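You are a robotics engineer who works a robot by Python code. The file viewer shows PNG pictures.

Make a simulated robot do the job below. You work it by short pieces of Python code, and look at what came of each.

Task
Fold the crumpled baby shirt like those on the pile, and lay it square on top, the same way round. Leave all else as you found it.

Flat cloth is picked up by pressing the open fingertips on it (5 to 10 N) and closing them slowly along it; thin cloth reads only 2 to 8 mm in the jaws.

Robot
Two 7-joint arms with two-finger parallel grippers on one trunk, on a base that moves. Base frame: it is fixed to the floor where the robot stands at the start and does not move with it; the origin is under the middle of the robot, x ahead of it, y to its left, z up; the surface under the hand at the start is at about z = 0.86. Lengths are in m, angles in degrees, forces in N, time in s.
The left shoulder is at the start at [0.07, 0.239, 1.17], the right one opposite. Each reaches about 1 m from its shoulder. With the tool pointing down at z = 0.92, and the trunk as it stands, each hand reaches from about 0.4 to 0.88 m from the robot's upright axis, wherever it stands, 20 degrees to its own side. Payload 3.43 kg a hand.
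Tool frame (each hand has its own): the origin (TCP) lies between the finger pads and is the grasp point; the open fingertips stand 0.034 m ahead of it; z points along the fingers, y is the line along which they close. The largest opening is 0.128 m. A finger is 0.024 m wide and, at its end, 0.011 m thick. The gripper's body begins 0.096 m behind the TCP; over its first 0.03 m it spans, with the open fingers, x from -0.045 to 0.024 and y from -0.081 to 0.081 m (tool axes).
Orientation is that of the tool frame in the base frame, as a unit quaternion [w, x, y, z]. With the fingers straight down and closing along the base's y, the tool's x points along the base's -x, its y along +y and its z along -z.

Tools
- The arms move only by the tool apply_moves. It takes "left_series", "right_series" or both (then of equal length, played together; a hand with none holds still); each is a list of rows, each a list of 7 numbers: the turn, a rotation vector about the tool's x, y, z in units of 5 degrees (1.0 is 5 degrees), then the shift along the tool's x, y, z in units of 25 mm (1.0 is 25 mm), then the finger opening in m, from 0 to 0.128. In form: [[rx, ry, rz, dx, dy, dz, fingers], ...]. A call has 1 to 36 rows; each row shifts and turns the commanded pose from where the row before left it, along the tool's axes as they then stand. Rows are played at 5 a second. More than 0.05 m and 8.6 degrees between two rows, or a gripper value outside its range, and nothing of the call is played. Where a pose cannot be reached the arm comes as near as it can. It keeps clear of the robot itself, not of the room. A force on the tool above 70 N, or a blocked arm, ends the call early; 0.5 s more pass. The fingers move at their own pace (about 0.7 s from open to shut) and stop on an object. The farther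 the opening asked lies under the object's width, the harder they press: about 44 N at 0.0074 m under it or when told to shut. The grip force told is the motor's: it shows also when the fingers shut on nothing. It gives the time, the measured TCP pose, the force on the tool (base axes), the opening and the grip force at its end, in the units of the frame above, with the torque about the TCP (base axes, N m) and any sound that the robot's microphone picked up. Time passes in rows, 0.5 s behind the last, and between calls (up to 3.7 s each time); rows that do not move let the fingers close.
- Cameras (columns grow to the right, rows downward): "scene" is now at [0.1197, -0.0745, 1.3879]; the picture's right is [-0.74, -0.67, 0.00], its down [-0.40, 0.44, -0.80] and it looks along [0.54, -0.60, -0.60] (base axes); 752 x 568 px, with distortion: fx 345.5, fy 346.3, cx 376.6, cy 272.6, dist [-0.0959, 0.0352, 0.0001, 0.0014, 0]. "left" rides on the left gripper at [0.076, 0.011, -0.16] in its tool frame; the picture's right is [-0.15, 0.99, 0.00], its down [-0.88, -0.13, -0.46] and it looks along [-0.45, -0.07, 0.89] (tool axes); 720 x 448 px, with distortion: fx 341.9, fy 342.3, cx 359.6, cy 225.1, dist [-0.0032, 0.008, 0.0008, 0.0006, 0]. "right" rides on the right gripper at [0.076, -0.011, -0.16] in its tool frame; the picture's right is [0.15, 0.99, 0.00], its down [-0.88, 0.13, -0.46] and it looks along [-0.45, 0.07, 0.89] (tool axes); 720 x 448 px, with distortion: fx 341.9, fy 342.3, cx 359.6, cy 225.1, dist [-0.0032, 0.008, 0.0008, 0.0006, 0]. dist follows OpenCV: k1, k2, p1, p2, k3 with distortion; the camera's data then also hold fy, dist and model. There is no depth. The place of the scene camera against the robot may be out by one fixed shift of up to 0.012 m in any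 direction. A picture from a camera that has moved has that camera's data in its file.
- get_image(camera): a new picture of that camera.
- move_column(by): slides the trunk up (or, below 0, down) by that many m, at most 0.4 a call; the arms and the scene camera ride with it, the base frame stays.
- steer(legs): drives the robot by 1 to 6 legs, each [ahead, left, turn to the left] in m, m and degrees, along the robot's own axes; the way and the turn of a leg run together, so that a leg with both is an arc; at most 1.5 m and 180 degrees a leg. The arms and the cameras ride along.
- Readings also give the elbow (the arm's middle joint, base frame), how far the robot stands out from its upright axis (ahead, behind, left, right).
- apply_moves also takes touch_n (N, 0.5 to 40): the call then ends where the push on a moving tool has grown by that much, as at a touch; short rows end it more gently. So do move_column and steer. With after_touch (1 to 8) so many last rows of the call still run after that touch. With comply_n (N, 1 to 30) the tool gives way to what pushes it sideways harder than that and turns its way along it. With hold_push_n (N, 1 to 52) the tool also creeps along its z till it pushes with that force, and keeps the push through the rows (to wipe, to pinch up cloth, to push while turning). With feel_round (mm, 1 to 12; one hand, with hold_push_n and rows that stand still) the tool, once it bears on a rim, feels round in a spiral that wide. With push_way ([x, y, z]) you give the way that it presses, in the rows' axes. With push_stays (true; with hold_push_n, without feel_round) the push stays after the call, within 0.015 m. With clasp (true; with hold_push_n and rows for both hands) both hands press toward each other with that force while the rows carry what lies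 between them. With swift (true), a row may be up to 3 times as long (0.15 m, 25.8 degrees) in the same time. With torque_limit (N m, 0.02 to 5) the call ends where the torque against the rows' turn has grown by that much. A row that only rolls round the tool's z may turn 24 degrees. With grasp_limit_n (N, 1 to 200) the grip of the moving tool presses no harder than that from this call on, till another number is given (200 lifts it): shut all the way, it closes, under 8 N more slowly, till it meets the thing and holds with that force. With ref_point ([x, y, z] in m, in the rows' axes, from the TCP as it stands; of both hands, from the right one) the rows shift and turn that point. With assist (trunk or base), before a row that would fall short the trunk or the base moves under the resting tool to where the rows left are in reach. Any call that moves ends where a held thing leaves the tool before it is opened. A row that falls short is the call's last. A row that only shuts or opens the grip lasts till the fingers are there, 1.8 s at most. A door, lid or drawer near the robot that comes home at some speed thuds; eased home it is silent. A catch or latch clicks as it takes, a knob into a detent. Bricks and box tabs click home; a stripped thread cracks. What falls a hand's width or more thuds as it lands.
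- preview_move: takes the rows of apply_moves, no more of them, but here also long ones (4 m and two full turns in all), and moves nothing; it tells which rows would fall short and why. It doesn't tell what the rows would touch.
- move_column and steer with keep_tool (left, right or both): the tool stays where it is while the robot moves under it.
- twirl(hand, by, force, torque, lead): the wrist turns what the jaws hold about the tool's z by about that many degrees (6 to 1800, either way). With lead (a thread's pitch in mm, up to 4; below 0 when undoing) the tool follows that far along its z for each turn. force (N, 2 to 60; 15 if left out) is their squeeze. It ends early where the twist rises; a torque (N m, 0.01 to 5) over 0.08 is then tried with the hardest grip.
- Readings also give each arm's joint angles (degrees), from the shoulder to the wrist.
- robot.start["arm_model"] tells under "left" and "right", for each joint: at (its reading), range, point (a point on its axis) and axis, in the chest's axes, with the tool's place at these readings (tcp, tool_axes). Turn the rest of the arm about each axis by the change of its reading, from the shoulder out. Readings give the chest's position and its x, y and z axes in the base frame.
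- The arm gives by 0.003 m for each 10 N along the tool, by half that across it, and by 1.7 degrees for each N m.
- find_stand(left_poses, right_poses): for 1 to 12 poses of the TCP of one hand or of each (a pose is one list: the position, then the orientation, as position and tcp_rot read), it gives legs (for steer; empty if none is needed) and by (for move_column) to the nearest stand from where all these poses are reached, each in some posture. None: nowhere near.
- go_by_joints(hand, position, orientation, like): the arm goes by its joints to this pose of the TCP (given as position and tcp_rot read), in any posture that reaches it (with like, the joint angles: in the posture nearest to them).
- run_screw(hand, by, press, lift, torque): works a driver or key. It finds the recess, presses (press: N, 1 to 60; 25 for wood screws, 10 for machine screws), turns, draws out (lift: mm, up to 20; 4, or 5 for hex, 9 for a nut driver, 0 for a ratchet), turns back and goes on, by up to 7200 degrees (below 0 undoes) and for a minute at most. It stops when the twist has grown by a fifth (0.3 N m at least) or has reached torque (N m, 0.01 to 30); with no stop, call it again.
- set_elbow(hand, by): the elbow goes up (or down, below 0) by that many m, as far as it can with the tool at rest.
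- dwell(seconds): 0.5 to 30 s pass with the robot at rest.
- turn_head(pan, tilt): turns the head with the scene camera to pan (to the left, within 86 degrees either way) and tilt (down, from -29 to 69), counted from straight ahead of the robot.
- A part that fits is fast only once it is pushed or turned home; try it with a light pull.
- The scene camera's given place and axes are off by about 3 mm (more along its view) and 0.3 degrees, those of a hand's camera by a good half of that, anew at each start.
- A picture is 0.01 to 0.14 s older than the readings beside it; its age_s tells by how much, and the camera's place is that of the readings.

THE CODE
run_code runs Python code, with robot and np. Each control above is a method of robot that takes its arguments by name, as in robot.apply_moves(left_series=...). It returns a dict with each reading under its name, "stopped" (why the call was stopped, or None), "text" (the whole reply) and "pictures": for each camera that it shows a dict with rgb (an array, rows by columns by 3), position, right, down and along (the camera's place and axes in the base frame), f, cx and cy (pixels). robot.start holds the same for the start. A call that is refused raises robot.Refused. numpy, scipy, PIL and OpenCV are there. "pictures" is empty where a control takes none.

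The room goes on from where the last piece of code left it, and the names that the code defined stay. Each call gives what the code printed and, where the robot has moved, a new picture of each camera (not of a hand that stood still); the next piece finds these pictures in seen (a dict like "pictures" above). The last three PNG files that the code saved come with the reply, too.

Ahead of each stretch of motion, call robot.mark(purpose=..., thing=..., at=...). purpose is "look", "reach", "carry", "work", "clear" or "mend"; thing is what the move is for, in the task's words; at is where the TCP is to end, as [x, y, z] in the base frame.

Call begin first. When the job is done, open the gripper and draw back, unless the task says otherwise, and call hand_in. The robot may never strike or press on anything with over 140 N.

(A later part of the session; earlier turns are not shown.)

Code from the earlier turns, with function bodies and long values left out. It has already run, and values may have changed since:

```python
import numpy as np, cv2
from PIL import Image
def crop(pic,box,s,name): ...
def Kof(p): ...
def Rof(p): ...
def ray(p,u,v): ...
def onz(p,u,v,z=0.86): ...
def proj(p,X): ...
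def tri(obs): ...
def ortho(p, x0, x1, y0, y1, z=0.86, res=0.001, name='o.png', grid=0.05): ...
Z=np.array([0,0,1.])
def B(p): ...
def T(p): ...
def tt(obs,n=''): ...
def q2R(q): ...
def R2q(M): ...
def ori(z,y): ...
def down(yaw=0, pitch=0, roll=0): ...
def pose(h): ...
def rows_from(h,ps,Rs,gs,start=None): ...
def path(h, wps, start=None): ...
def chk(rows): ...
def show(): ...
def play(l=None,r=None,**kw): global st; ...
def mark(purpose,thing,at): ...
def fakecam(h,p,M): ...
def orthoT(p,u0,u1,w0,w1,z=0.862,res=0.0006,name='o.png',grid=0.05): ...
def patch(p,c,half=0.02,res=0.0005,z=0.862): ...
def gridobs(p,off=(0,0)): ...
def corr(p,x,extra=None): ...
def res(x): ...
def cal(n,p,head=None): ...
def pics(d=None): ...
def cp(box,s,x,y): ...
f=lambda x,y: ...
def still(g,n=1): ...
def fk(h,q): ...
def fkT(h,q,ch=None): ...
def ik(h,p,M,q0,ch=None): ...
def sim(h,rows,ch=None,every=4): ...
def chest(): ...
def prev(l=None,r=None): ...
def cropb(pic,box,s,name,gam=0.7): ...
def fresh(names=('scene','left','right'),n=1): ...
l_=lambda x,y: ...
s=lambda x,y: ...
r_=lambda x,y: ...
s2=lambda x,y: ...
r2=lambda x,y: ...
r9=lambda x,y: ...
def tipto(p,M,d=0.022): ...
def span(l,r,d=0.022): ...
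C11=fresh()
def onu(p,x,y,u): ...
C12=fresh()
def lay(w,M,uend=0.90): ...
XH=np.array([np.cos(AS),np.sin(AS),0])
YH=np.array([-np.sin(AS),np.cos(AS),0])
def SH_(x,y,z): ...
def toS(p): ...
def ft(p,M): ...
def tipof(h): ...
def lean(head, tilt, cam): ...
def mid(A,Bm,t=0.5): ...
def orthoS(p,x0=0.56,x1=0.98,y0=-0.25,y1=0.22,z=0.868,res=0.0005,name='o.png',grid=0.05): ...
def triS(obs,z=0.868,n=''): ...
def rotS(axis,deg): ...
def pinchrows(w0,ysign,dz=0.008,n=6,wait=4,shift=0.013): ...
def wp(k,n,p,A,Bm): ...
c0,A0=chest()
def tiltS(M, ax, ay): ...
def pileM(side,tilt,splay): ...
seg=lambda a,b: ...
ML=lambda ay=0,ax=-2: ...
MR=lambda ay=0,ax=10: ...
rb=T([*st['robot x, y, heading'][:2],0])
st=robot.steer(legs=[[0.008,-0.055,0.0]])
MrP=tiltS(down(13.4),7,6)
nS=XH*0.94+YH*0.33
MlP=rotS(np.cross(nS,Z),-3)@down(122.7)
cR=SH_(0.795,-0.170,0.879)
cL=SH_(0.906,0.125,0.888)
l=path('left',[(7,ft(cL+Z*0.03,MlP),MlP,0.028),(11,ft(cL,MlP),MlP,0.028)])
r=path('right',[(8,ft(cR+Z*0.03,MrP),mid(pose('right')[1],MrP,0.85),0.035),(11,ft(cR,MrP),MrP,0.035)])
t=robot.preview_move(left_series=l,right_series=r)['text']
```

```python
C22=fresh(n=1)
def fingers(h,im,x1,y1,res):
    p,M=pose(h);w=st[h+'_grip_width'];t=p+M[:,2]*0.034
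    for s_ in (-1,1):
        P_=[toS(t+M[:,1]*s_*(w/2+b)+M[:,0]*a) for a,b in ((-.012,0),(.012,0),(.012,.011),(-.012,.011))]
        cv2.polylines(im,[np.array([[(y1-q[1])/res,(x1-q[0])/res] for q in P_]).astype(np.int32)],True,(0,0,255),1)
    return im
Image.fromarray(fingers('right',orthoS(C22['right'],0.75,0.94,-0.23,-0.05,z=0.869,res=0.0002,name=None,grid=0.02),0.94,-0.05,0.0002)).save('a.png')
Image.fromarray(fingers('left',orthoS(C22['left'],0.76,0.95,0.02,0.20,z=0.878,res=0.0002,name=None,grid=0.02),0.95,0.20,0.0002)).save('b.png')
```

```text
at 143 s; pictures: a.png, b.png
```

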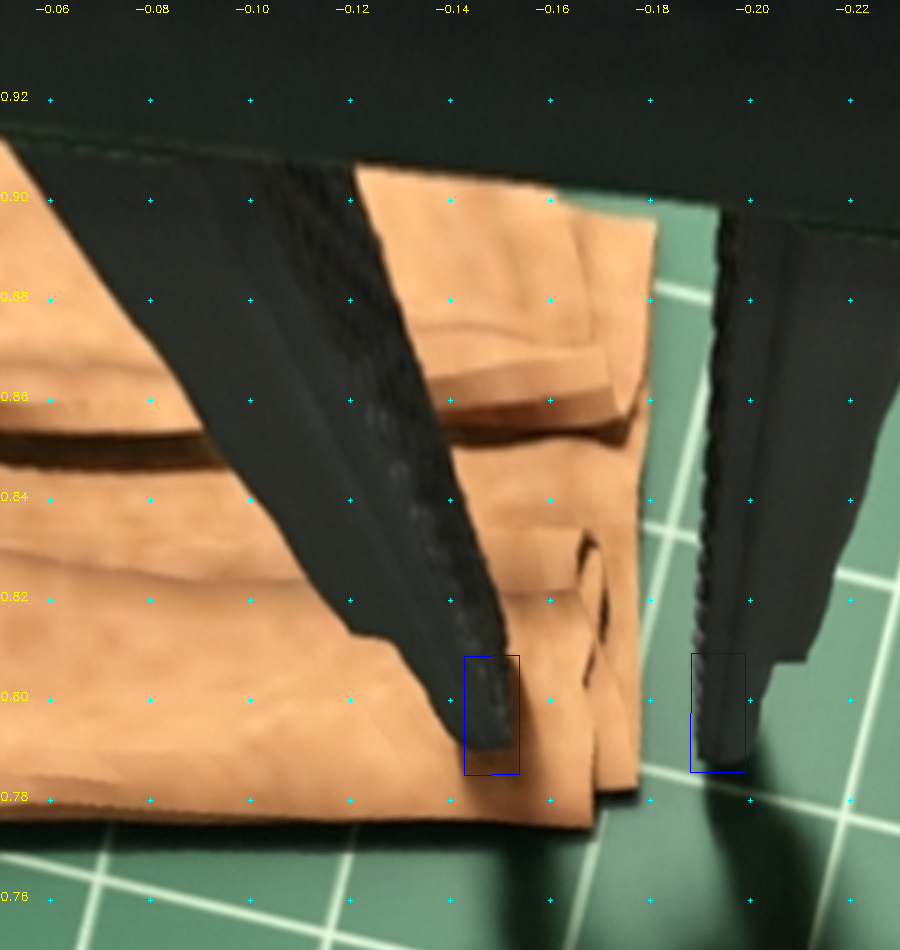

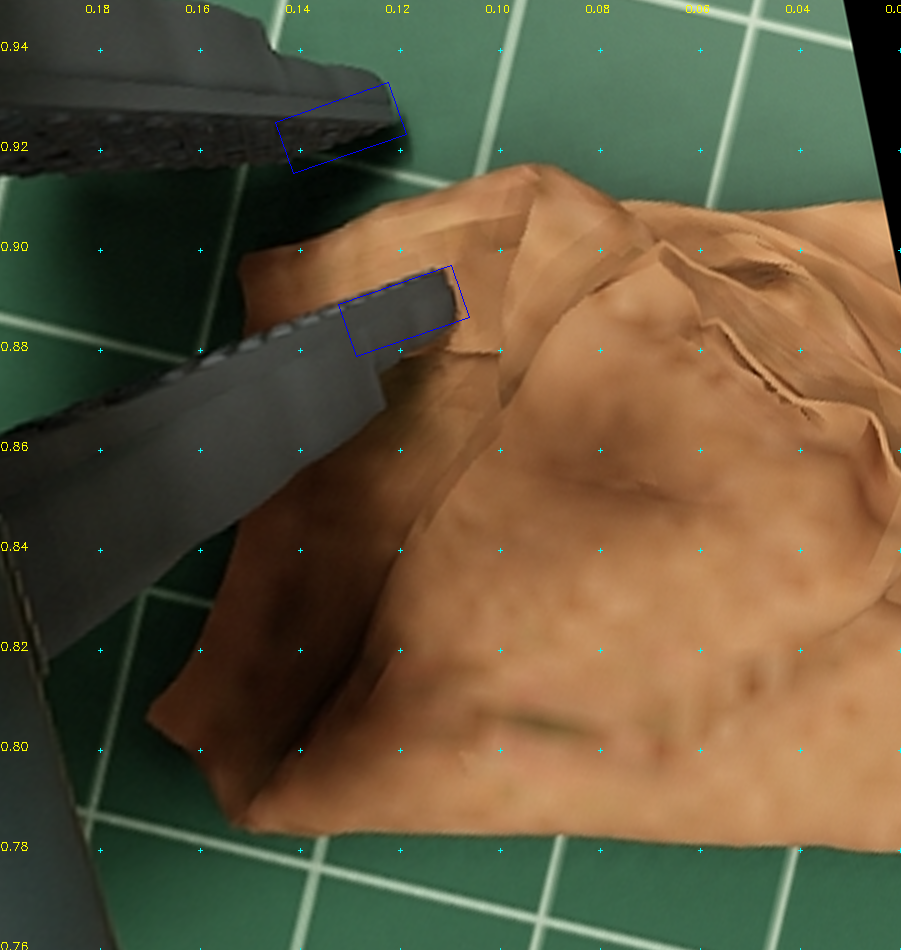

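```python
r=pinchrows(0.035,+1,dz=0.010,shift=0.013);r=[list(x) for x in r];r[0][4]+=0.005/0.025
l=pinchrows(0.028,+1,dz=0.018,shift=0.010)
play(l,r,hold_push_n=5.5)
print(toS(tipof('left')).round(4),toS(tipof('right')).round(4))
```

```text
left [0.8456 0.3267 0.8999] z [-0.04 -0.03 -1.  ] y [-0.84 -0.54  0.05] F [1.3 1.  4.8] w 0.0026 gf 7.3 q [92.7, 35.1, -100.0, 75.5, -83.1, 82.7, -17.7] el [0.57 0.53 1.18]
right [0.8083 0.0337 0.9013] z [ 0.1   0.13 -0.99] y [-0.24  0.97  0.1 ] F [-0.5 -2.   5. ] w 0.0029 gf 43.7 q [99.5, 18.0, -110.3, 86.4, -82.0, 64.3, -127.7] el [ 0.61 -0.28  1.23]
t 146.0 stopped None chest [0.138 0.067 1.168]
["left joints allow a turn about the tool's z of: [150.0, -190.0]", "right joints allow a turn about the tool's z of: [320.0, -40.0]"]
[0.8969 0.1211 0.8659] [ 0.7984 -0.1512  0.8677]
at 146 s; pictures: scene, right, left
```

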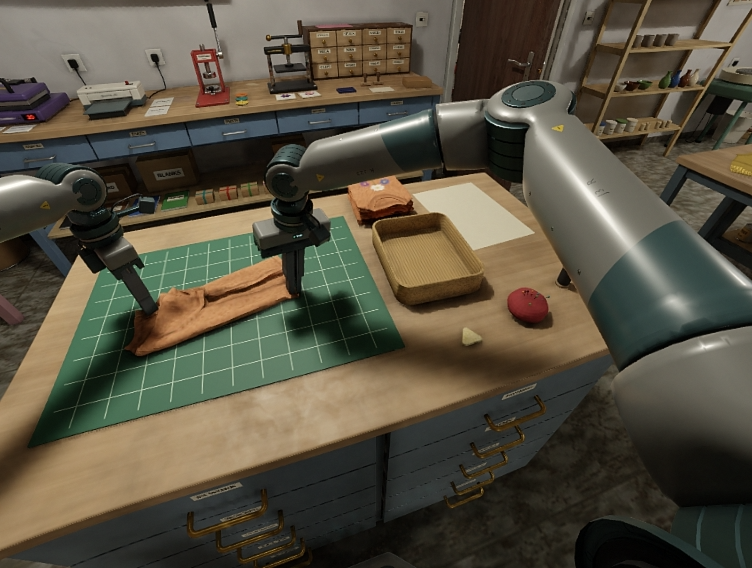

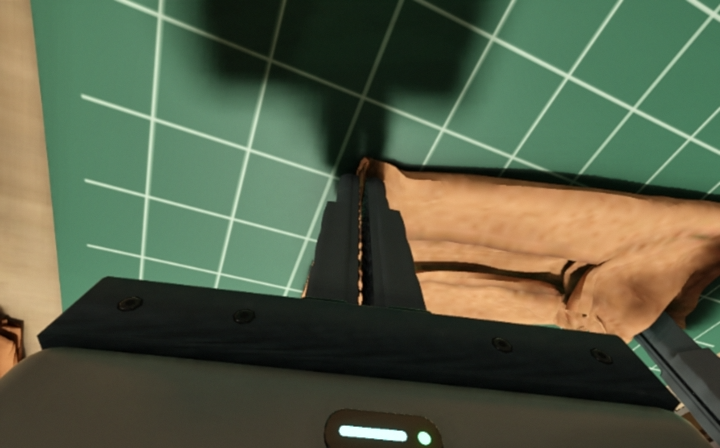

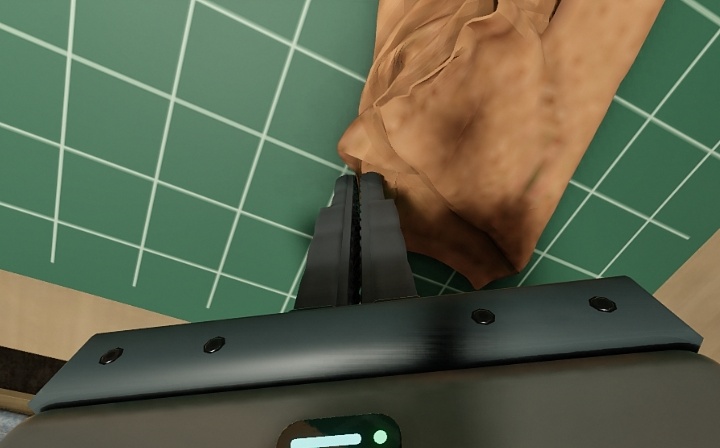

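```python
M2=down(143,0)
mark('mend','far shoulder of the baby shirt',ft(SH_(0.918,0.146,0.872),M2))
l=path('left',[(3,ft(SH_(0.901,0.126,0.878),mid(MlP,M2,.3)),mid(MlP,M2,.3),0),(8,ft(SH_(0.918,0.146,0.873),M2),M2,0)])
play(l)
C23=fresh(n=1);orthoS(C23['scene'],0.70,0.98,-0.22,0.22,name='a.png',res=0.0004)
```

```text
left [0.8583 0.3547 0.9059] z [-0.01  0.   -1.  ] y [-0.6  -0.8   0.01] F [-0.2 -0.8  0.3] w 0.0026 gf 7.2 q [93.6, 36.0, -100.9, 73.7, -84.6, 82.7, 0.2] el [0.57 0.53 1.18]
right [0.8083 0.0341 0.9013] z [ 0.1   0.13 -0.99] y [-0.24  0.97  0.1 ] F [ 0.7 -1.3  5.3] w 0.0029 gf 43.8 q [99.5, 18.0, -110.3, 86.4, -82.0, 64.3, -127.6] el [ 0.61 -0.28  1.23]
t 148.0 stopped None chest [0.138 0.067 1.168]
["left joints allow a turn about the tool's z of: [170.0, -170.0]"]
at 148 s; pictures: scene, left, a.png
```

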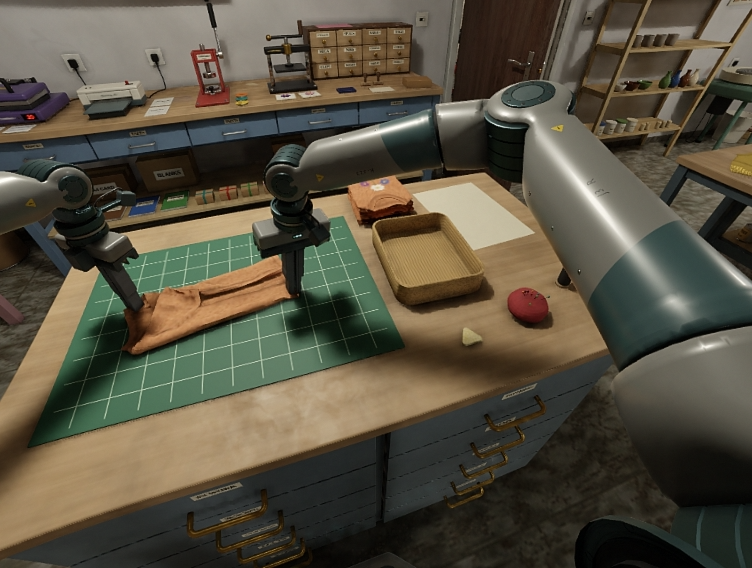

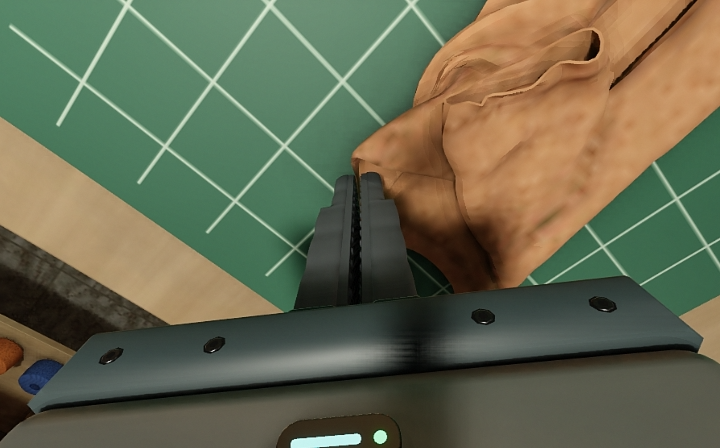

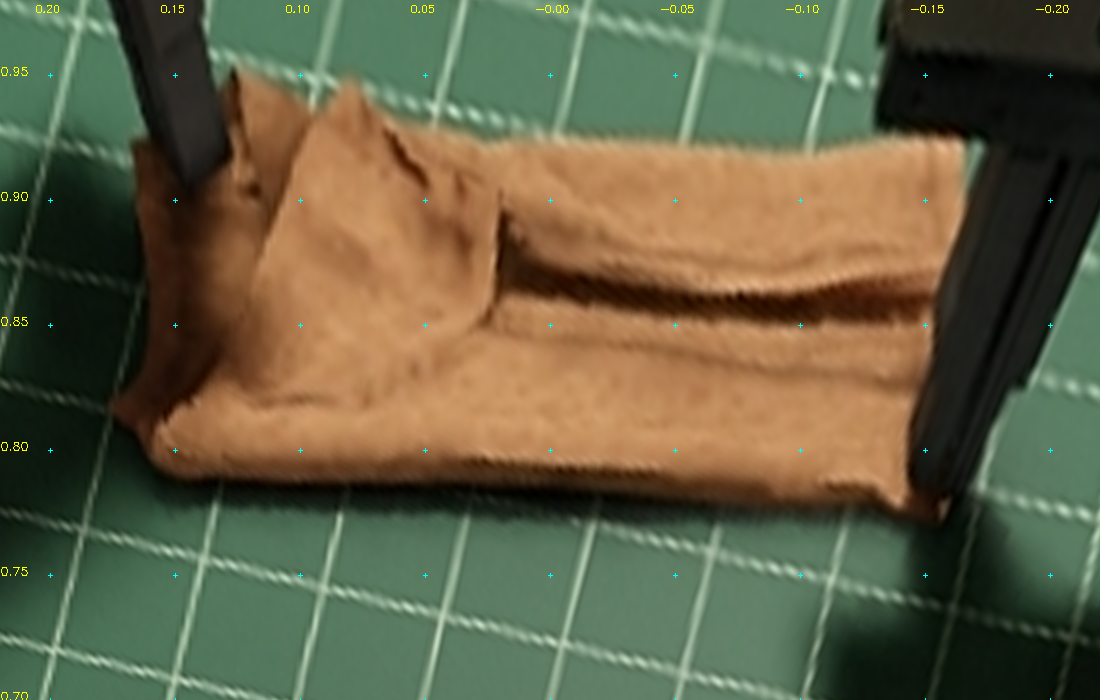

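```python
pl,Ml=pose('left');nO=-Ml[:,1]
MlP=tiltS(down(193.4),0,2)
cL=SH_(0.903,-0.164,0.880)
l=path('left',[(2,pl+nO*0.007+Z*0.001,Ml,0.018),(4,pl+nO*0.018+Z*0.012,Ml,0.022),(7,pl+nO*0.01+Z*0.06-YH*0.04,mid(Ml,MlP,0.2),0.03),(16,ft(cL+Z*0.035,MlP),MlP,0.042),(19,ft(cL,MlP),MlP,0.042)])
t=robot.preview_move(left_series=l)['text'];print(t,chk(l))
if 'every row' in t:
    mark('reach','far hem corner of the baby shirt',ft(cL,MlP))
    play(l)
    C24=fresh(n=1);orthoS(C24['scene'],0.70,0.98,-0.22,0.22,name='a.png',res=0.0004)
    Image.fromarray(fingers('left',orthoS(C24['left'],0.76,0.95,-0.23,0.05,z=0.869,res=0.00028,name=None,grid=0.02),0.95,0.05,0.00028)).save('b.png')
```

```text
every row is in reach (np.float64(4.5), np.float64(0.042))
left [0.9161 0.0472 0.9122] z [-0.01  0.04 -1.  ] y [ 0.23 -0.97 -0.04] F [ 0.5 -0.1 -0.7] w 0.0417 gf 0.0 q [91.2, -7.8, -101.5, 29.1, -81.0, 87.0, 50.1] el [0.62 0.21 1.17]
right [0.8083 0.0337 0.9012] z [ 0.1   0.13 -0.99] y [-0.24  0.96  0.1 ] F [0.2 0.2 5.3] w 0.0029 gf 44.3 q [99.5, 18.0, -110.3, 86.5, -82.0, 64.2, -127.6] el [ 0.62 -0.28  1.23]
t 153.4 stopped None chest [0.137 0.066 1.17 ]
["left joints allow a turn about the tool's z of: [150.0, -120.0]"]
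at 153 s; pictures: scene, left, a.png, b.png
```

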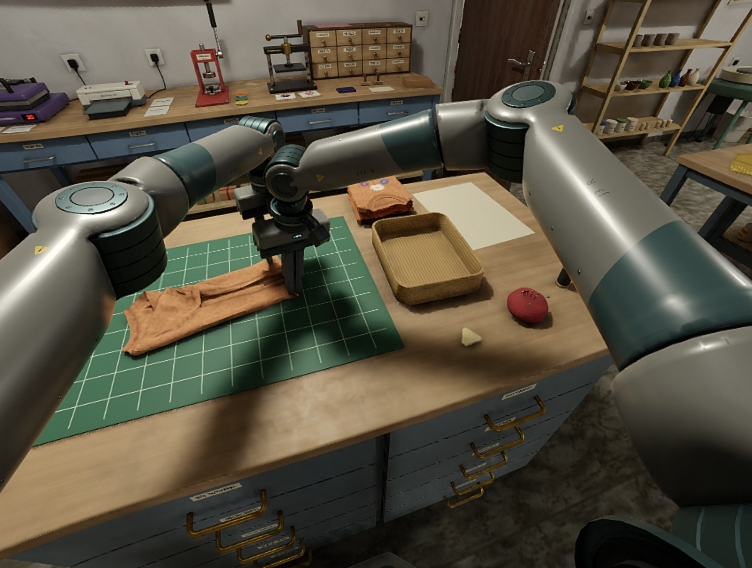

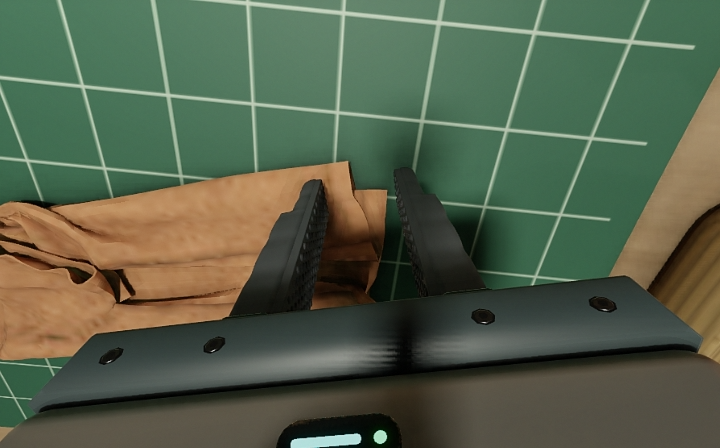

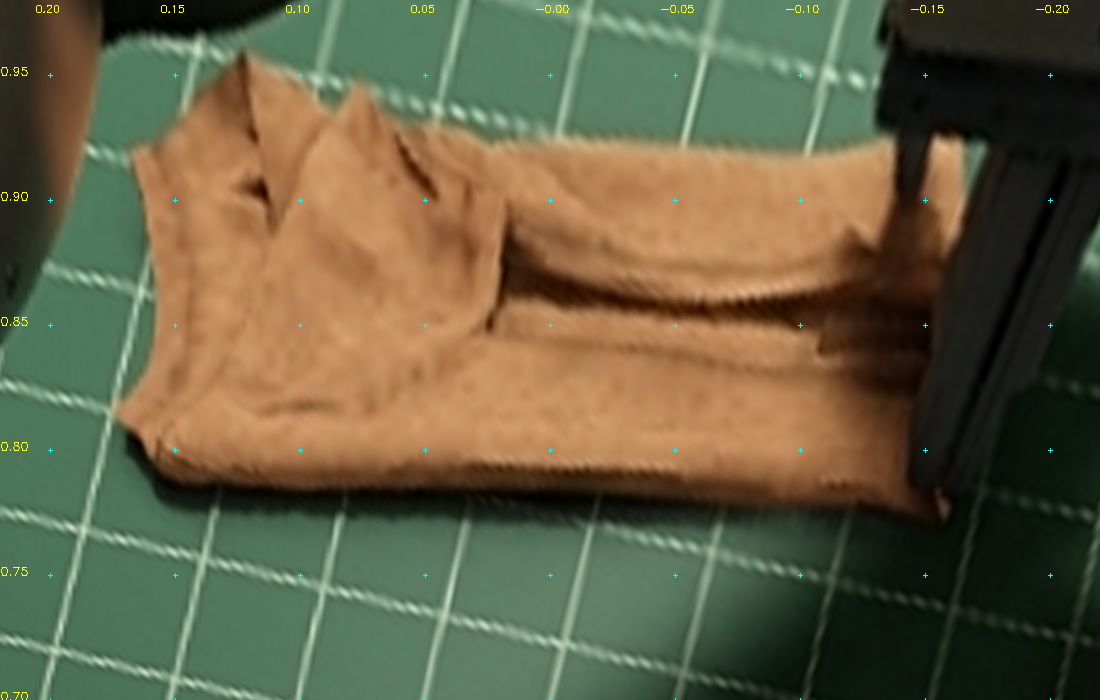

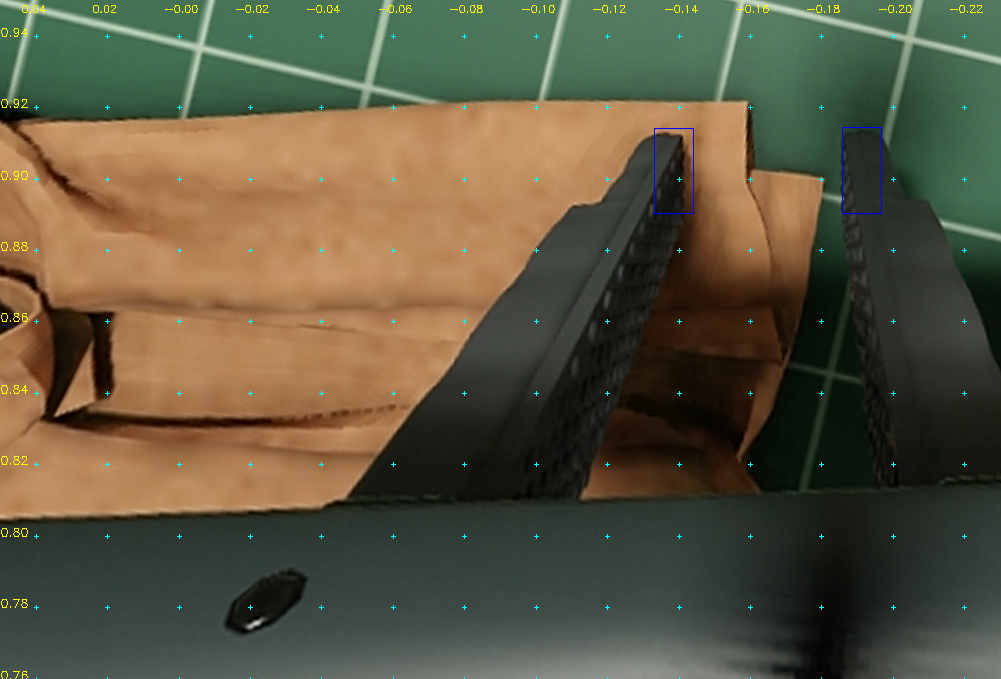

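```python
l=[list(x) for x in pinchrows(0.042,-1,dz=0.010,shift=0.016)];l[0][4]-=0.002/0.025
play(l,hold_push_n=6)
print(toS(tipof('left')).round(4),toS(tipof('right')).round(4))
```

```text
left [0.9088 0.0654 0.9013] z [-0.    0.04 -1.  ] y [ 0.23 -0.97 -0.04] F [ 0.8 -0.8  5.8] w 0.0034 gf 43.3 q [91.1, -2.9, -101.8, 37.9, -81.6, 84.9, 53.9] el [0.63 0.25 1.17]
right [0.8081 0.0335 0.9012] z [ 0.1   0.13 -0.99] y [-0.24  0.96  0.1 ] F [-0.7  0.6  5. ] w 0.0029 gf 43.3 q [99.5, 18.0, -110.3, 86.4, -82.0, 64.2, -127.6] el [ 0.61 -0.27  1.23]
t 156.3 stopped None chest [0.138 0.066 1.168]
["left joints allow a turn about the tool's z of: [220.0, -120.0]"]
[ 0.8994 -0.1456  0.8673] [ 0.7981 -0.1511  0.8677]
at 156 s; pictures: scene, left
```

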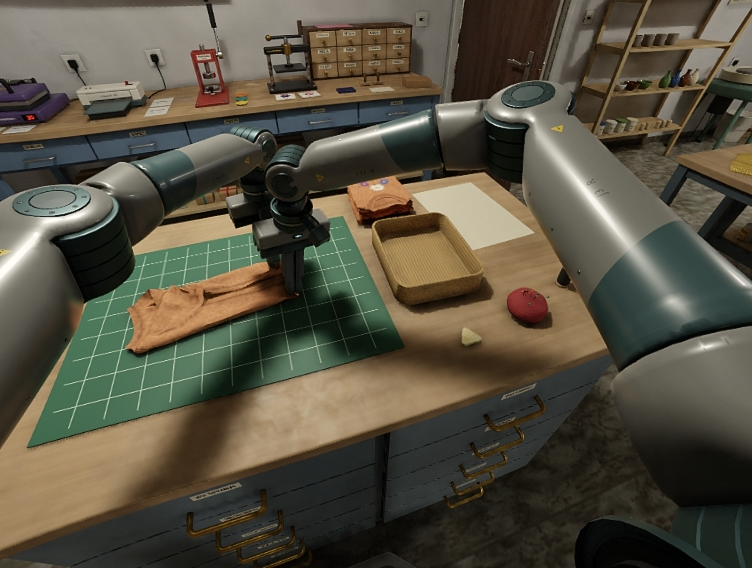

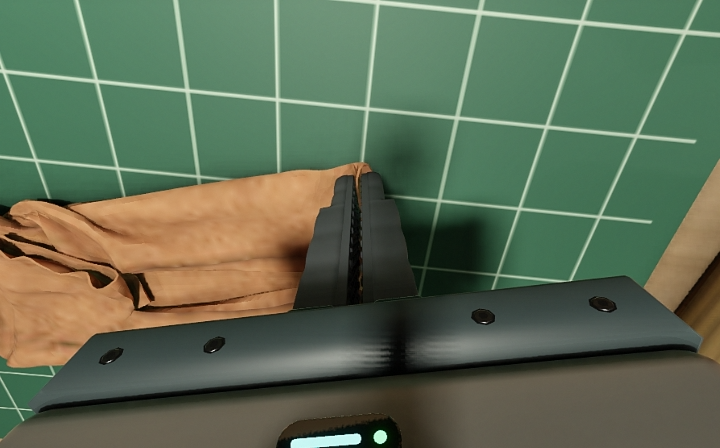

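```python
L0=pose('left')[1];R0=pose('right')[1]
N=24
for ar,axr in ((-10,10),(-5,10),(0,10),(3,12)):
    MlE=tiltS(down(193.4),0,-24);MrE=tiltS(down(13.4),axr,ar)
    def arc(x0,x1,y0,A,Bm,y1=0.130):
        return [wp(5,N,SH_(x0+(x1-x0)*.2,y0+0.056,0.928),A,Bm),wp(12,N,SH_(x0+(x1-x0)*.5,-0.005,0.997),A,Bm),wp(19,N,SH_(x0+(x1-x0)*.8,0.084,0.940),A,Bm),wp(N,N,SH_(x1,y1,0.887),A,Bm)]
    l=path('left',arc(0.901,0.908,-0.146,L0,MlE,0.128));r=path('right',arc(0.798,0.803,-0.151,R0,MrE,0.133))
    t=robot.preview_move(left_series=l,right_series=r)['text'];print(ar,t,chk(l),chk(r))
    if 'every row' in t: break
if 'every row' in t:
    mark('work','fold the baby shirt in half',ft(SH_(0.908,0.128,0.887),MlE))
    play(l,r)
    C25=fresh(n=1);orthoS(C25['scene'],0.70,0.98,-0.10,0.22,name='a.png',res=0.0004)
```

```text
-10 right hand would fall short: row 24 (row 24: joint 2 at its end (1 is at the shoulder); short by 0.006 m and 0.0 degrees; no clear posture reaches the last pose from here; it does with the base 0.1 m ahead and 0.0 to the left and the trunk moved by 0.15; with assist the robot looks for a place from which the rows are in reach) (np.float64(1.1), np.float64(0.018)) (np.float64(0.7), np.float64(0.019))
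-5 every row is in reach (np.float64(1.1), np.float64(0.018)) (np.float64(0.5), np.float64(0.019))
left [0.8528 0.3494 0.9139] z [ 0.09 -0.4  -0.91] y [ 0.21 -0.89  0.41] F [-0.2 -0.8  0.8] w 0.0032 gf 42.4 q [86.4, 46.4, -89.7, 78.2, -74.4, 70.4, 42.0] el [0.52 0.6  1.15]
right [0.7438 0.3155 0.9186] z [ 0.19 -0.04 -0.98] y [-0.22  0.97 -0.09] F [ 0.1 -0.   0.2] w 0.0029 gf 43.2 q [100.2, -21.8, -110.0, 58.7, -80.6, 75.0, -114.4] el [0.59 0.01 1.23]
t 162.5 stopped None chest [0.136 0.069 1.17 ]
["left joints allow a turn about the tool's z of: [210.0, -130.0]", "right joints allow a turn about the tool's z of: [280.0, -50.0]"]
at 162 s; pictures: scene, right, left, a.png
```

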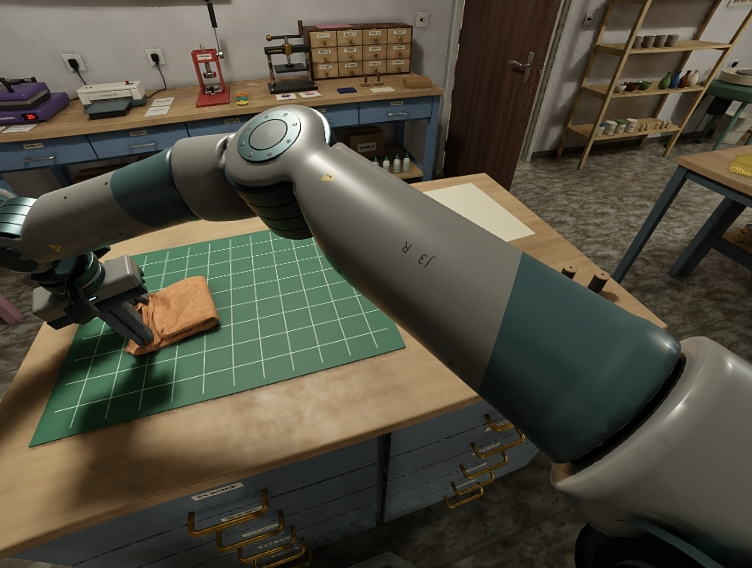

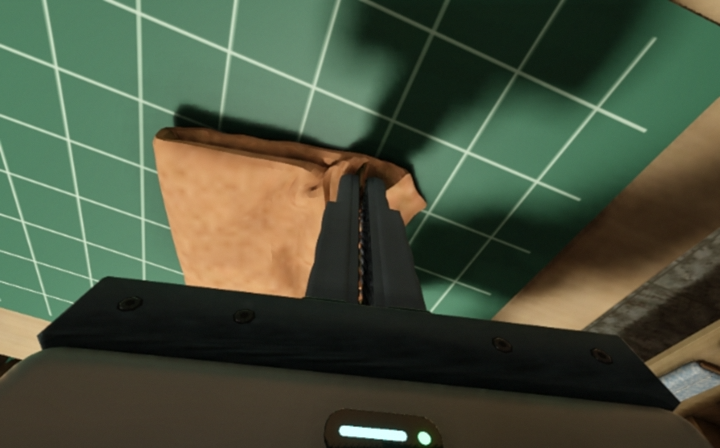

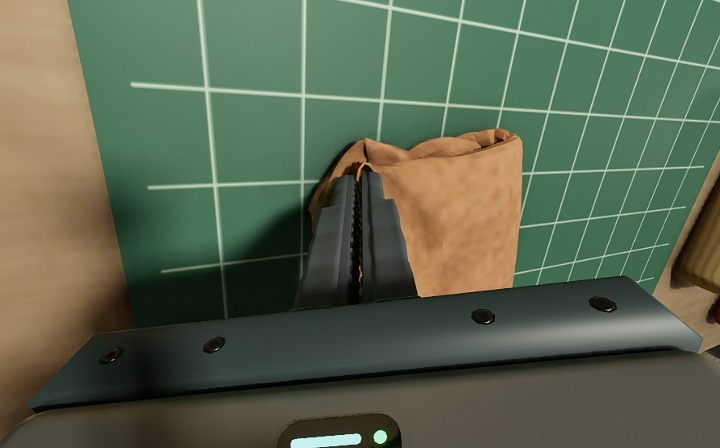

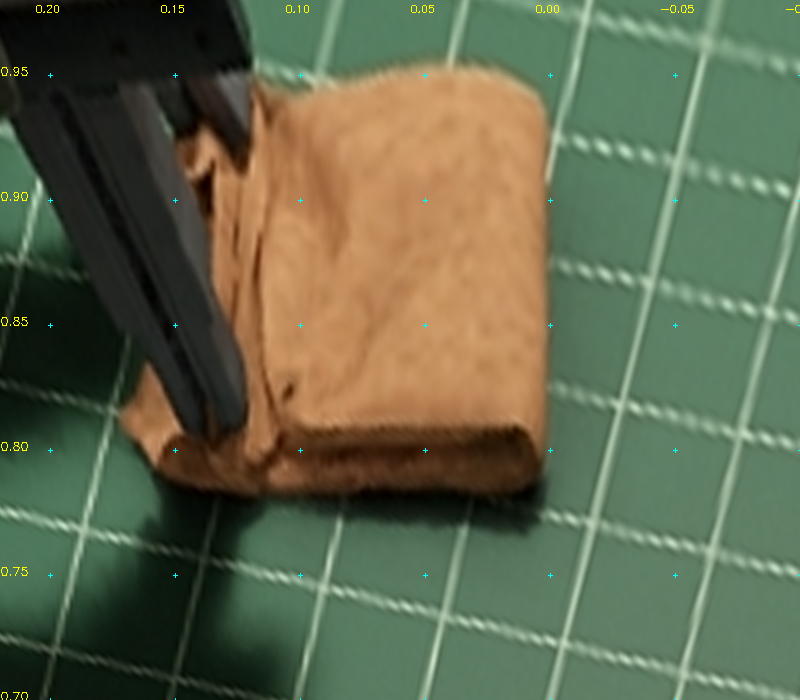

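```python
pl,Ml=pose('left');pr,Mr=pose('right');tr=tipof('right')
Ma=tiltS(down(13.4),10,-1);Mb=tiltS(down(13.4),10,4);MrP=tiltS(down(13.4),0,8)
l=path('left',[(2,pl+YH*0.007+Z*0.003,Ml,0.018),(5,pl+YH*0.026+Z*0.012,Ml,0.02),(9,pl+YH*0.09+Z*0.08,mid(Ml,down(150,-10),0.35),0.03),(17,(0.68,0.44,1.08),down(150,-10),0.05)])
r=path('right',[(2,ft(tr+YH*0.007+Z*0.002,Ma),Ma,0.018),(5,ft(tr+YH*0.022+Z*0.011,Mb),Mb,0.02),(8,ft(tr+YH*0.012+Z*0.05,Mb),Mb,0.03),(17,ft(SH_(0.852,0.008,0.935),MrP),MrP,0.05)])
t=robot.preview_move(left_series=l,right_series=r)['text'];print(t,chk(l),chk(r))
if 'every row' in t:
    mark('reach','folded baby shirt',ft(SH_(0.852,0.008,0.935),MrP))
    play(l,r)
    C26=fresh(n=1);orthoS(C26['scene'],0.70,0.98,-0.10,0.22,name='a.png',res=0.0004)
    Image.fromarray(fingers('right',orthoS(C26['right'],0.74,0.96,-0.05,0.20,z=0.885,res=0.00028,name=None,grid=0.02),0.96,0.20,0.00028)).save('b.png')
```

```text
every row is in reach (np.float64(4.2), np.float64(0.029)) (np.float64(2.0), np.float64(0.026))
left [0.6801 0.4383 1.0807] z [ 0.15 -0.09 -0.98] y [-0.5  -0.87  0.  ] F [ 0.2 -0.2 -0.2] w 0.0504 gf 0.0 q [107.0, 65.8, -87.6, 112.9, -79.9, 93.9, 18.9] el [0.4  0.68 1.23]
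right [0.8282 0.2009 0.9693] z [-0.04  0.13 -0.99] y [-0.22  0.96  0.14] F [-1.  -0.8  0.3] w 0.0504 gf 0.0 q [98.3, -6.2, -101.1, 52.3, -70.2, 80.0, -137.0] el [ 0.62 -0.1   1.23]
t 167.4 stopped None chest [0.137 0.069 1.169]
["left joints allow a turn about the tool's z of: [190.0, -150.0]", "right joints allow a turn about the tool's z of: [320.0, -30.0]"]
at 167 s; pictures: scene, right, left, a.png, b.png
```

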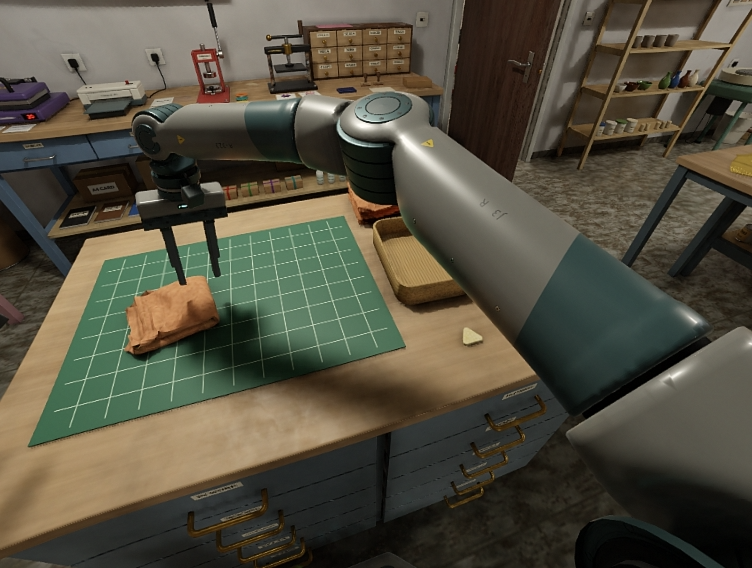

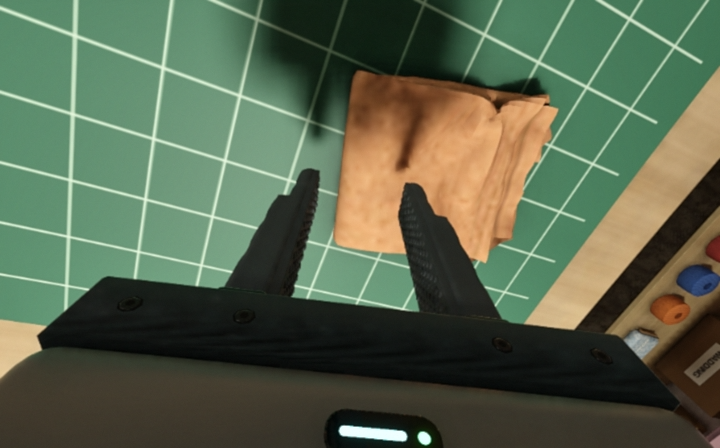

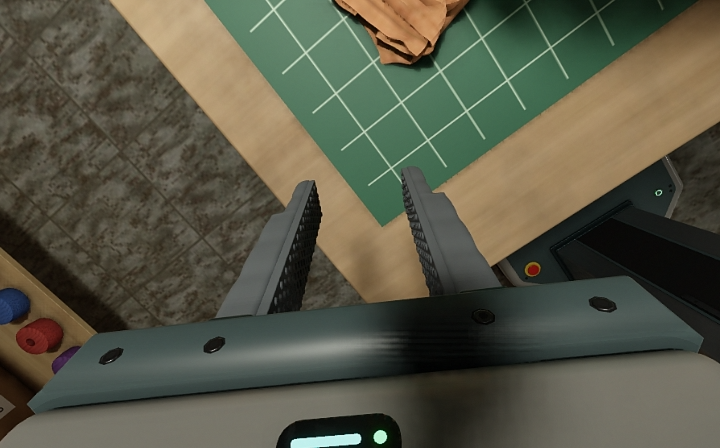

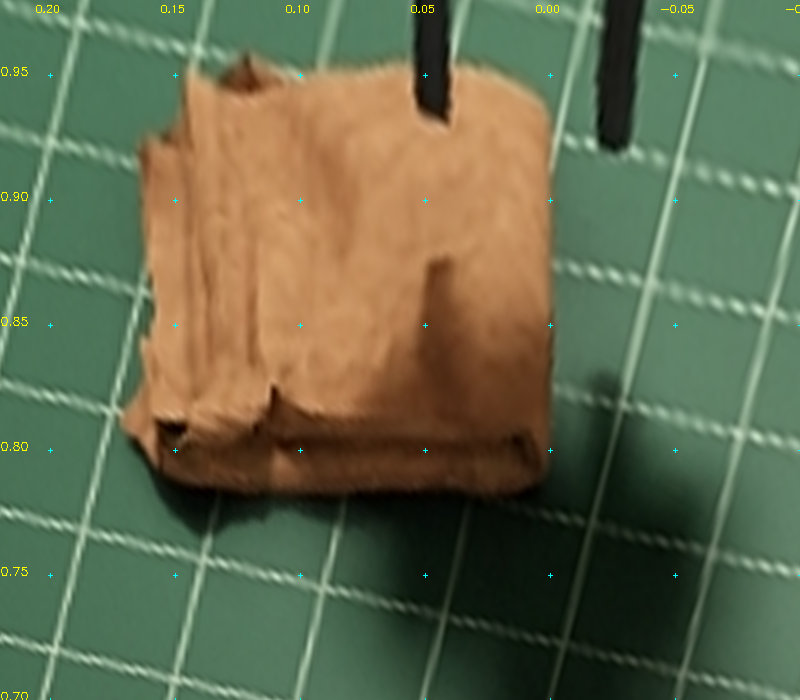

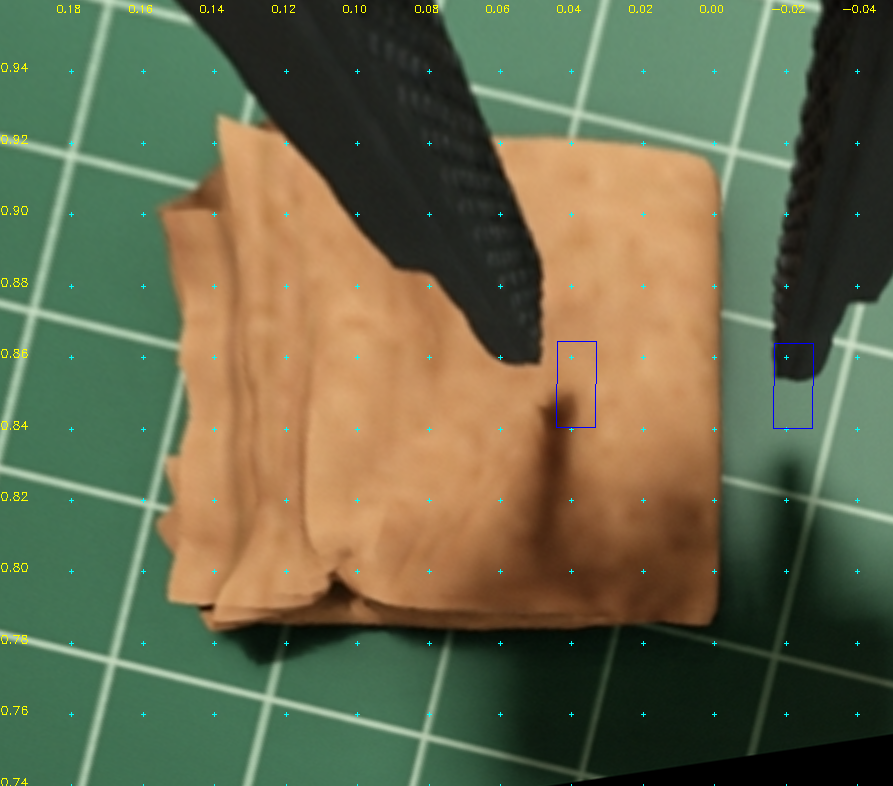

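```python
MrP=tiltS(down(13.4),0,7)
mark('reach','folded baby shirt',ft(SH_(0.852,0.022,0.868),MrP))
play(r=path('right',[(6,ft(SH_(0.852,0.0055,0.880),MrP),MrP,0.042)]))
play(r=pinchrows(0.042,+1,dz=0.010,shift=0.016),hold_push_n=6)
print(toS(tipof('right')).round(4))
```

```text
left [0.6803 0.4378 1.0806] z [ 0.15 -0.09 -0.98] y [-0.5  -0.87  0.  ] F [0.5 0.  0.3] w 0.0504 gf 0.0 q [106.9, 65.7, -87.6, 112.9, -79.9, 93.9, 19.0] el [0.4  0.68 1.23]
right [0.8295 0.2005 0.9138] z [-0.03  0.12 -0.99] y [-0.23  0.97  0.12] F [0.2 0.2 0.8] w 0.0424 gf 0.0 q [94.2, -6.6, -103.2, 52.4, -73.2, 76.7, -137.1] el [ 0.62 -0.1   1.2 ]
t 169.3 stopped None chest [0.137 0.069 1.169]
["right joints allow a turn about the tool's z of: [320.0, -30.0]"]
left [0.6801 0.4376 1.0809] z [ 0.15 -0.09 -0.98] y [-0.5  -0.87  0.  ] F [ 0.5 -0.2  0. ] w 0.0504 gf 0.1 q [106.9, 65.7, -87.6, 112.9, -79.9, 93.9, 18.9] el [0.4  0.68 1.23]
right [0.8256 0.2144 0.9029] z [-0.03  0.12 -0.99] y [-0.23  0.96  0.13] F [ 0.2 -1.3  4.6] w 0.0073 gf 4.9 q [93.0, -8.7, -103.2, 50.2, -73.7, 76.2, -137.1] el [ 0.62 -0.08  1.18]
t 172.2 stopped None chest [0.136 0.068 1.169]
["right joints allow a turn about the tool's z of: [320.0, -30.0]"]
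[0.8529 0.0215 0.8692]
at 172 s; pictures: scene, right
```

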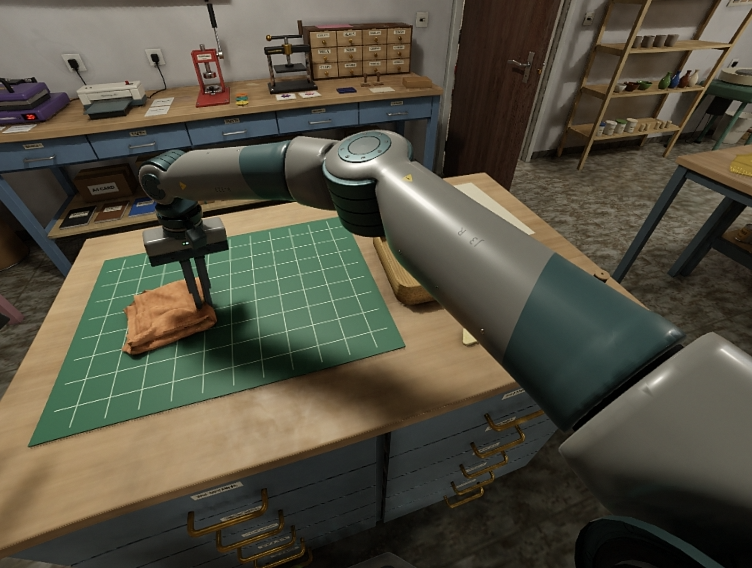

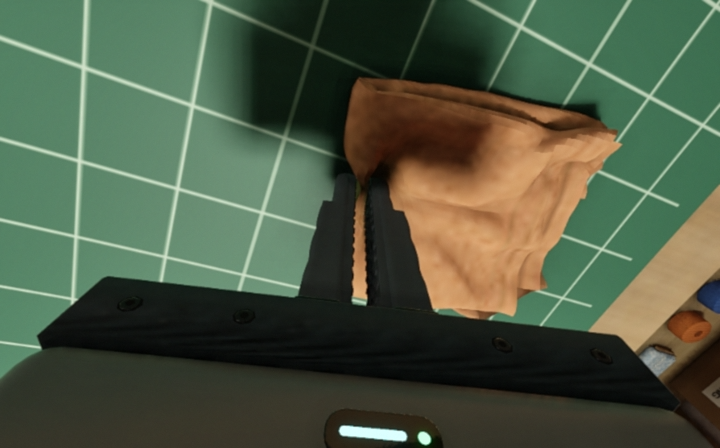

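```python
mark('carry','folded baby shirt',ft(SH_(0.853,0.045,0.93),MrP))
play(r=still(0.0,2)+path('right',[(7,ft(SH_(0.853,0.045,0.93),MrP),MrP,0.0)]))
C27=fresh(n=1);cropb(C27['scene'],(100,240,260,370),6,'a.png',0.7)
```

```text
left [0.6805 0.4377 1.0806] z [ 0.15 -0.09 -0.98] y [-0.5  -0.87  0.  ] F [0.4 0.1 0.7] w 0.0504 gf 0.0 q [106.9, 65.7, -87.6, 112.9, -79.9, 93.9, 19.0] el [0.4  0.68 1.23]
right [0.8206 0.2416 0.9612] z [-0.03  0.11 -0.99] y [-0.23  0.97  0.12] F [-0.3 -0.3  0. ] w 0.0046 gf 43.9 q [97.2, -12.2, -100.7, 46.1, -71.5, 81.6, -137.0] el [ 0.61 -0.05  1.21]
t 174.6 stopped None chest [0.137 0.069 1.169]
["right joints allow a turn about the tool's z of: [320.0, -30.0]"]
at 175 s; pictures: scene, right, a.png
```

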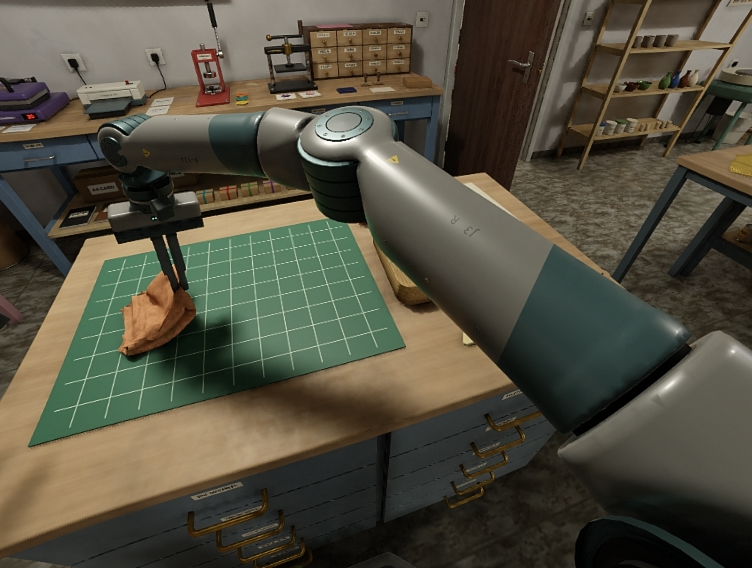

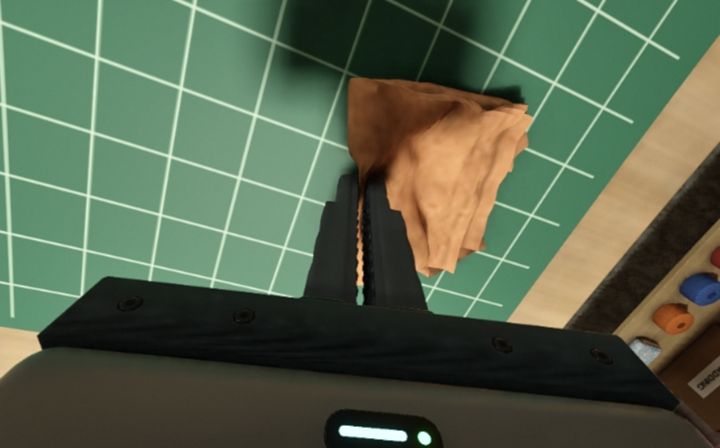

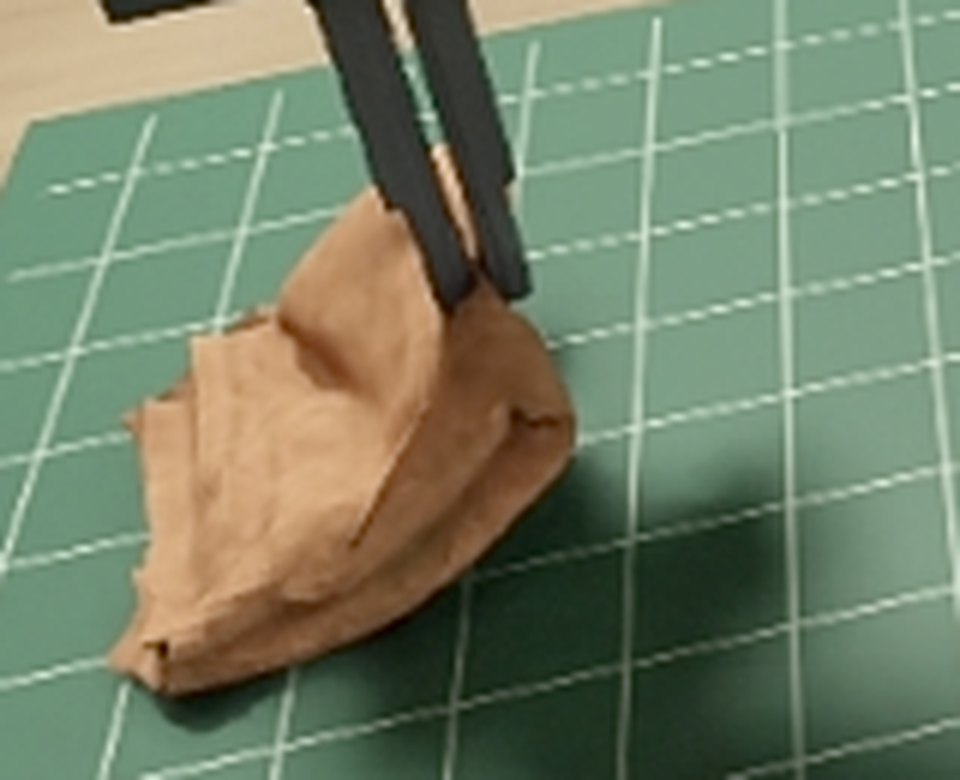

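```python
Mh=down(-90)
r=path('right',[(8,ft(SH_(0.835,0.062,1.03),MrP),MrP,0.0),(11,ft(SH_(0.82,0.04,1.07),down(0)),down(0),0.0),(26,ft((0.82,0.02,1.10),Mh),Mh,0.0)])
t=robot.preview_move(right_series=r)['text'];print(t,chk(r))
if 'every row' in t:
    mark('carry','folded baby shirt',ft((0.82,0.02,1.10),Mh))
    play(r=r)
```

```text
every row is in reach (np.float64(6.0), np.float64(0.02))
left [0.6803 0.4383 1.0805] z [ 0.15 -0.09 -0.98] y [-0.5  -0.87  0.  ] F [-0.8  0.7  0. ] w 0.0504 gf 0.1 q [106.8, 65.8, -87.6, 112.8, -80.0, 93.8, 18.8] el [0.4  0.68 1.23]
right [0.8191 0.0191 1.1343] z [ 0. -0. -1.] y [1.   0.01 0.  ] F [-1.1  0.4 -0.3] w 0.0038 gf 42.5 q [119.3, 11.0, -111.1, 68.3, -58.4, 87.8, -39.2] el [ 0.58 -0.23  1.37]
t 180.6 stopped None chest [0.137 0.068 1.168]
["right joints allow a turn about the tool's z of: [230.0, -130.0]"]
at 181 s; pictures: scene, right
```

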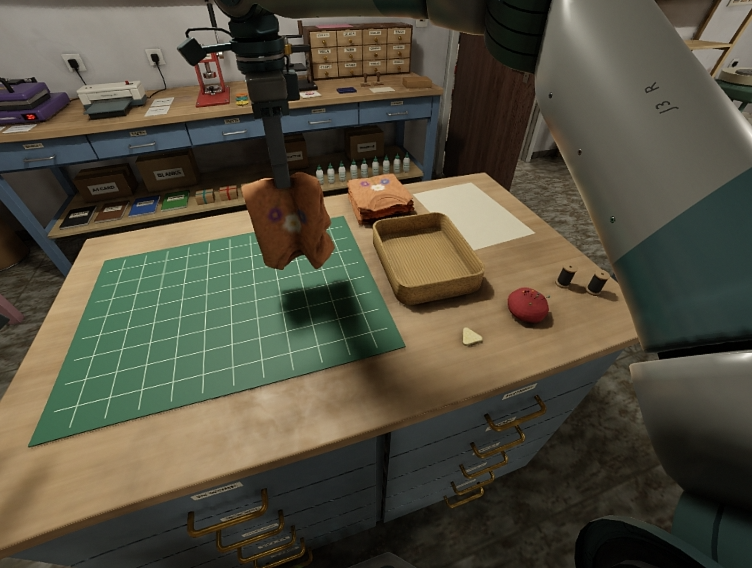

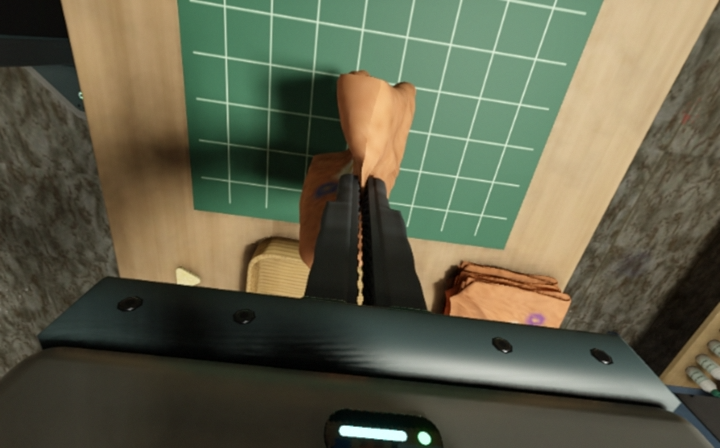

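```python
C28=fresh(n=2);cropb(C28['scene'],(220,150,430,290),5,'a.png',0.6);cropb(C28['right'],(270,50,450,290),4,'b.png',0.7);Image.fromarray(C28['left']['rgb']).save('c.png')
for n,xy in [('TL',(241,183)),('TR',(316,176)),('neckL',(280,269)),('neckR',(318,268)),('L',(264,264)),('R',(333,250))]: print(n,onu(C28['scene'],*xy,0.815).round(3))
```

```text
TL [0.815 0.08  1.115]
TR [ 0.815 -0.041  1.107]
neckL [0.815 0.051 0.924]
neckR [ 0.815 -0.023  0.906]
L [0.815 0.078 0.944]
R [ 0.815 -0.058  0.945]
at 182 s; pictures: a.png, b.png, c.png
```

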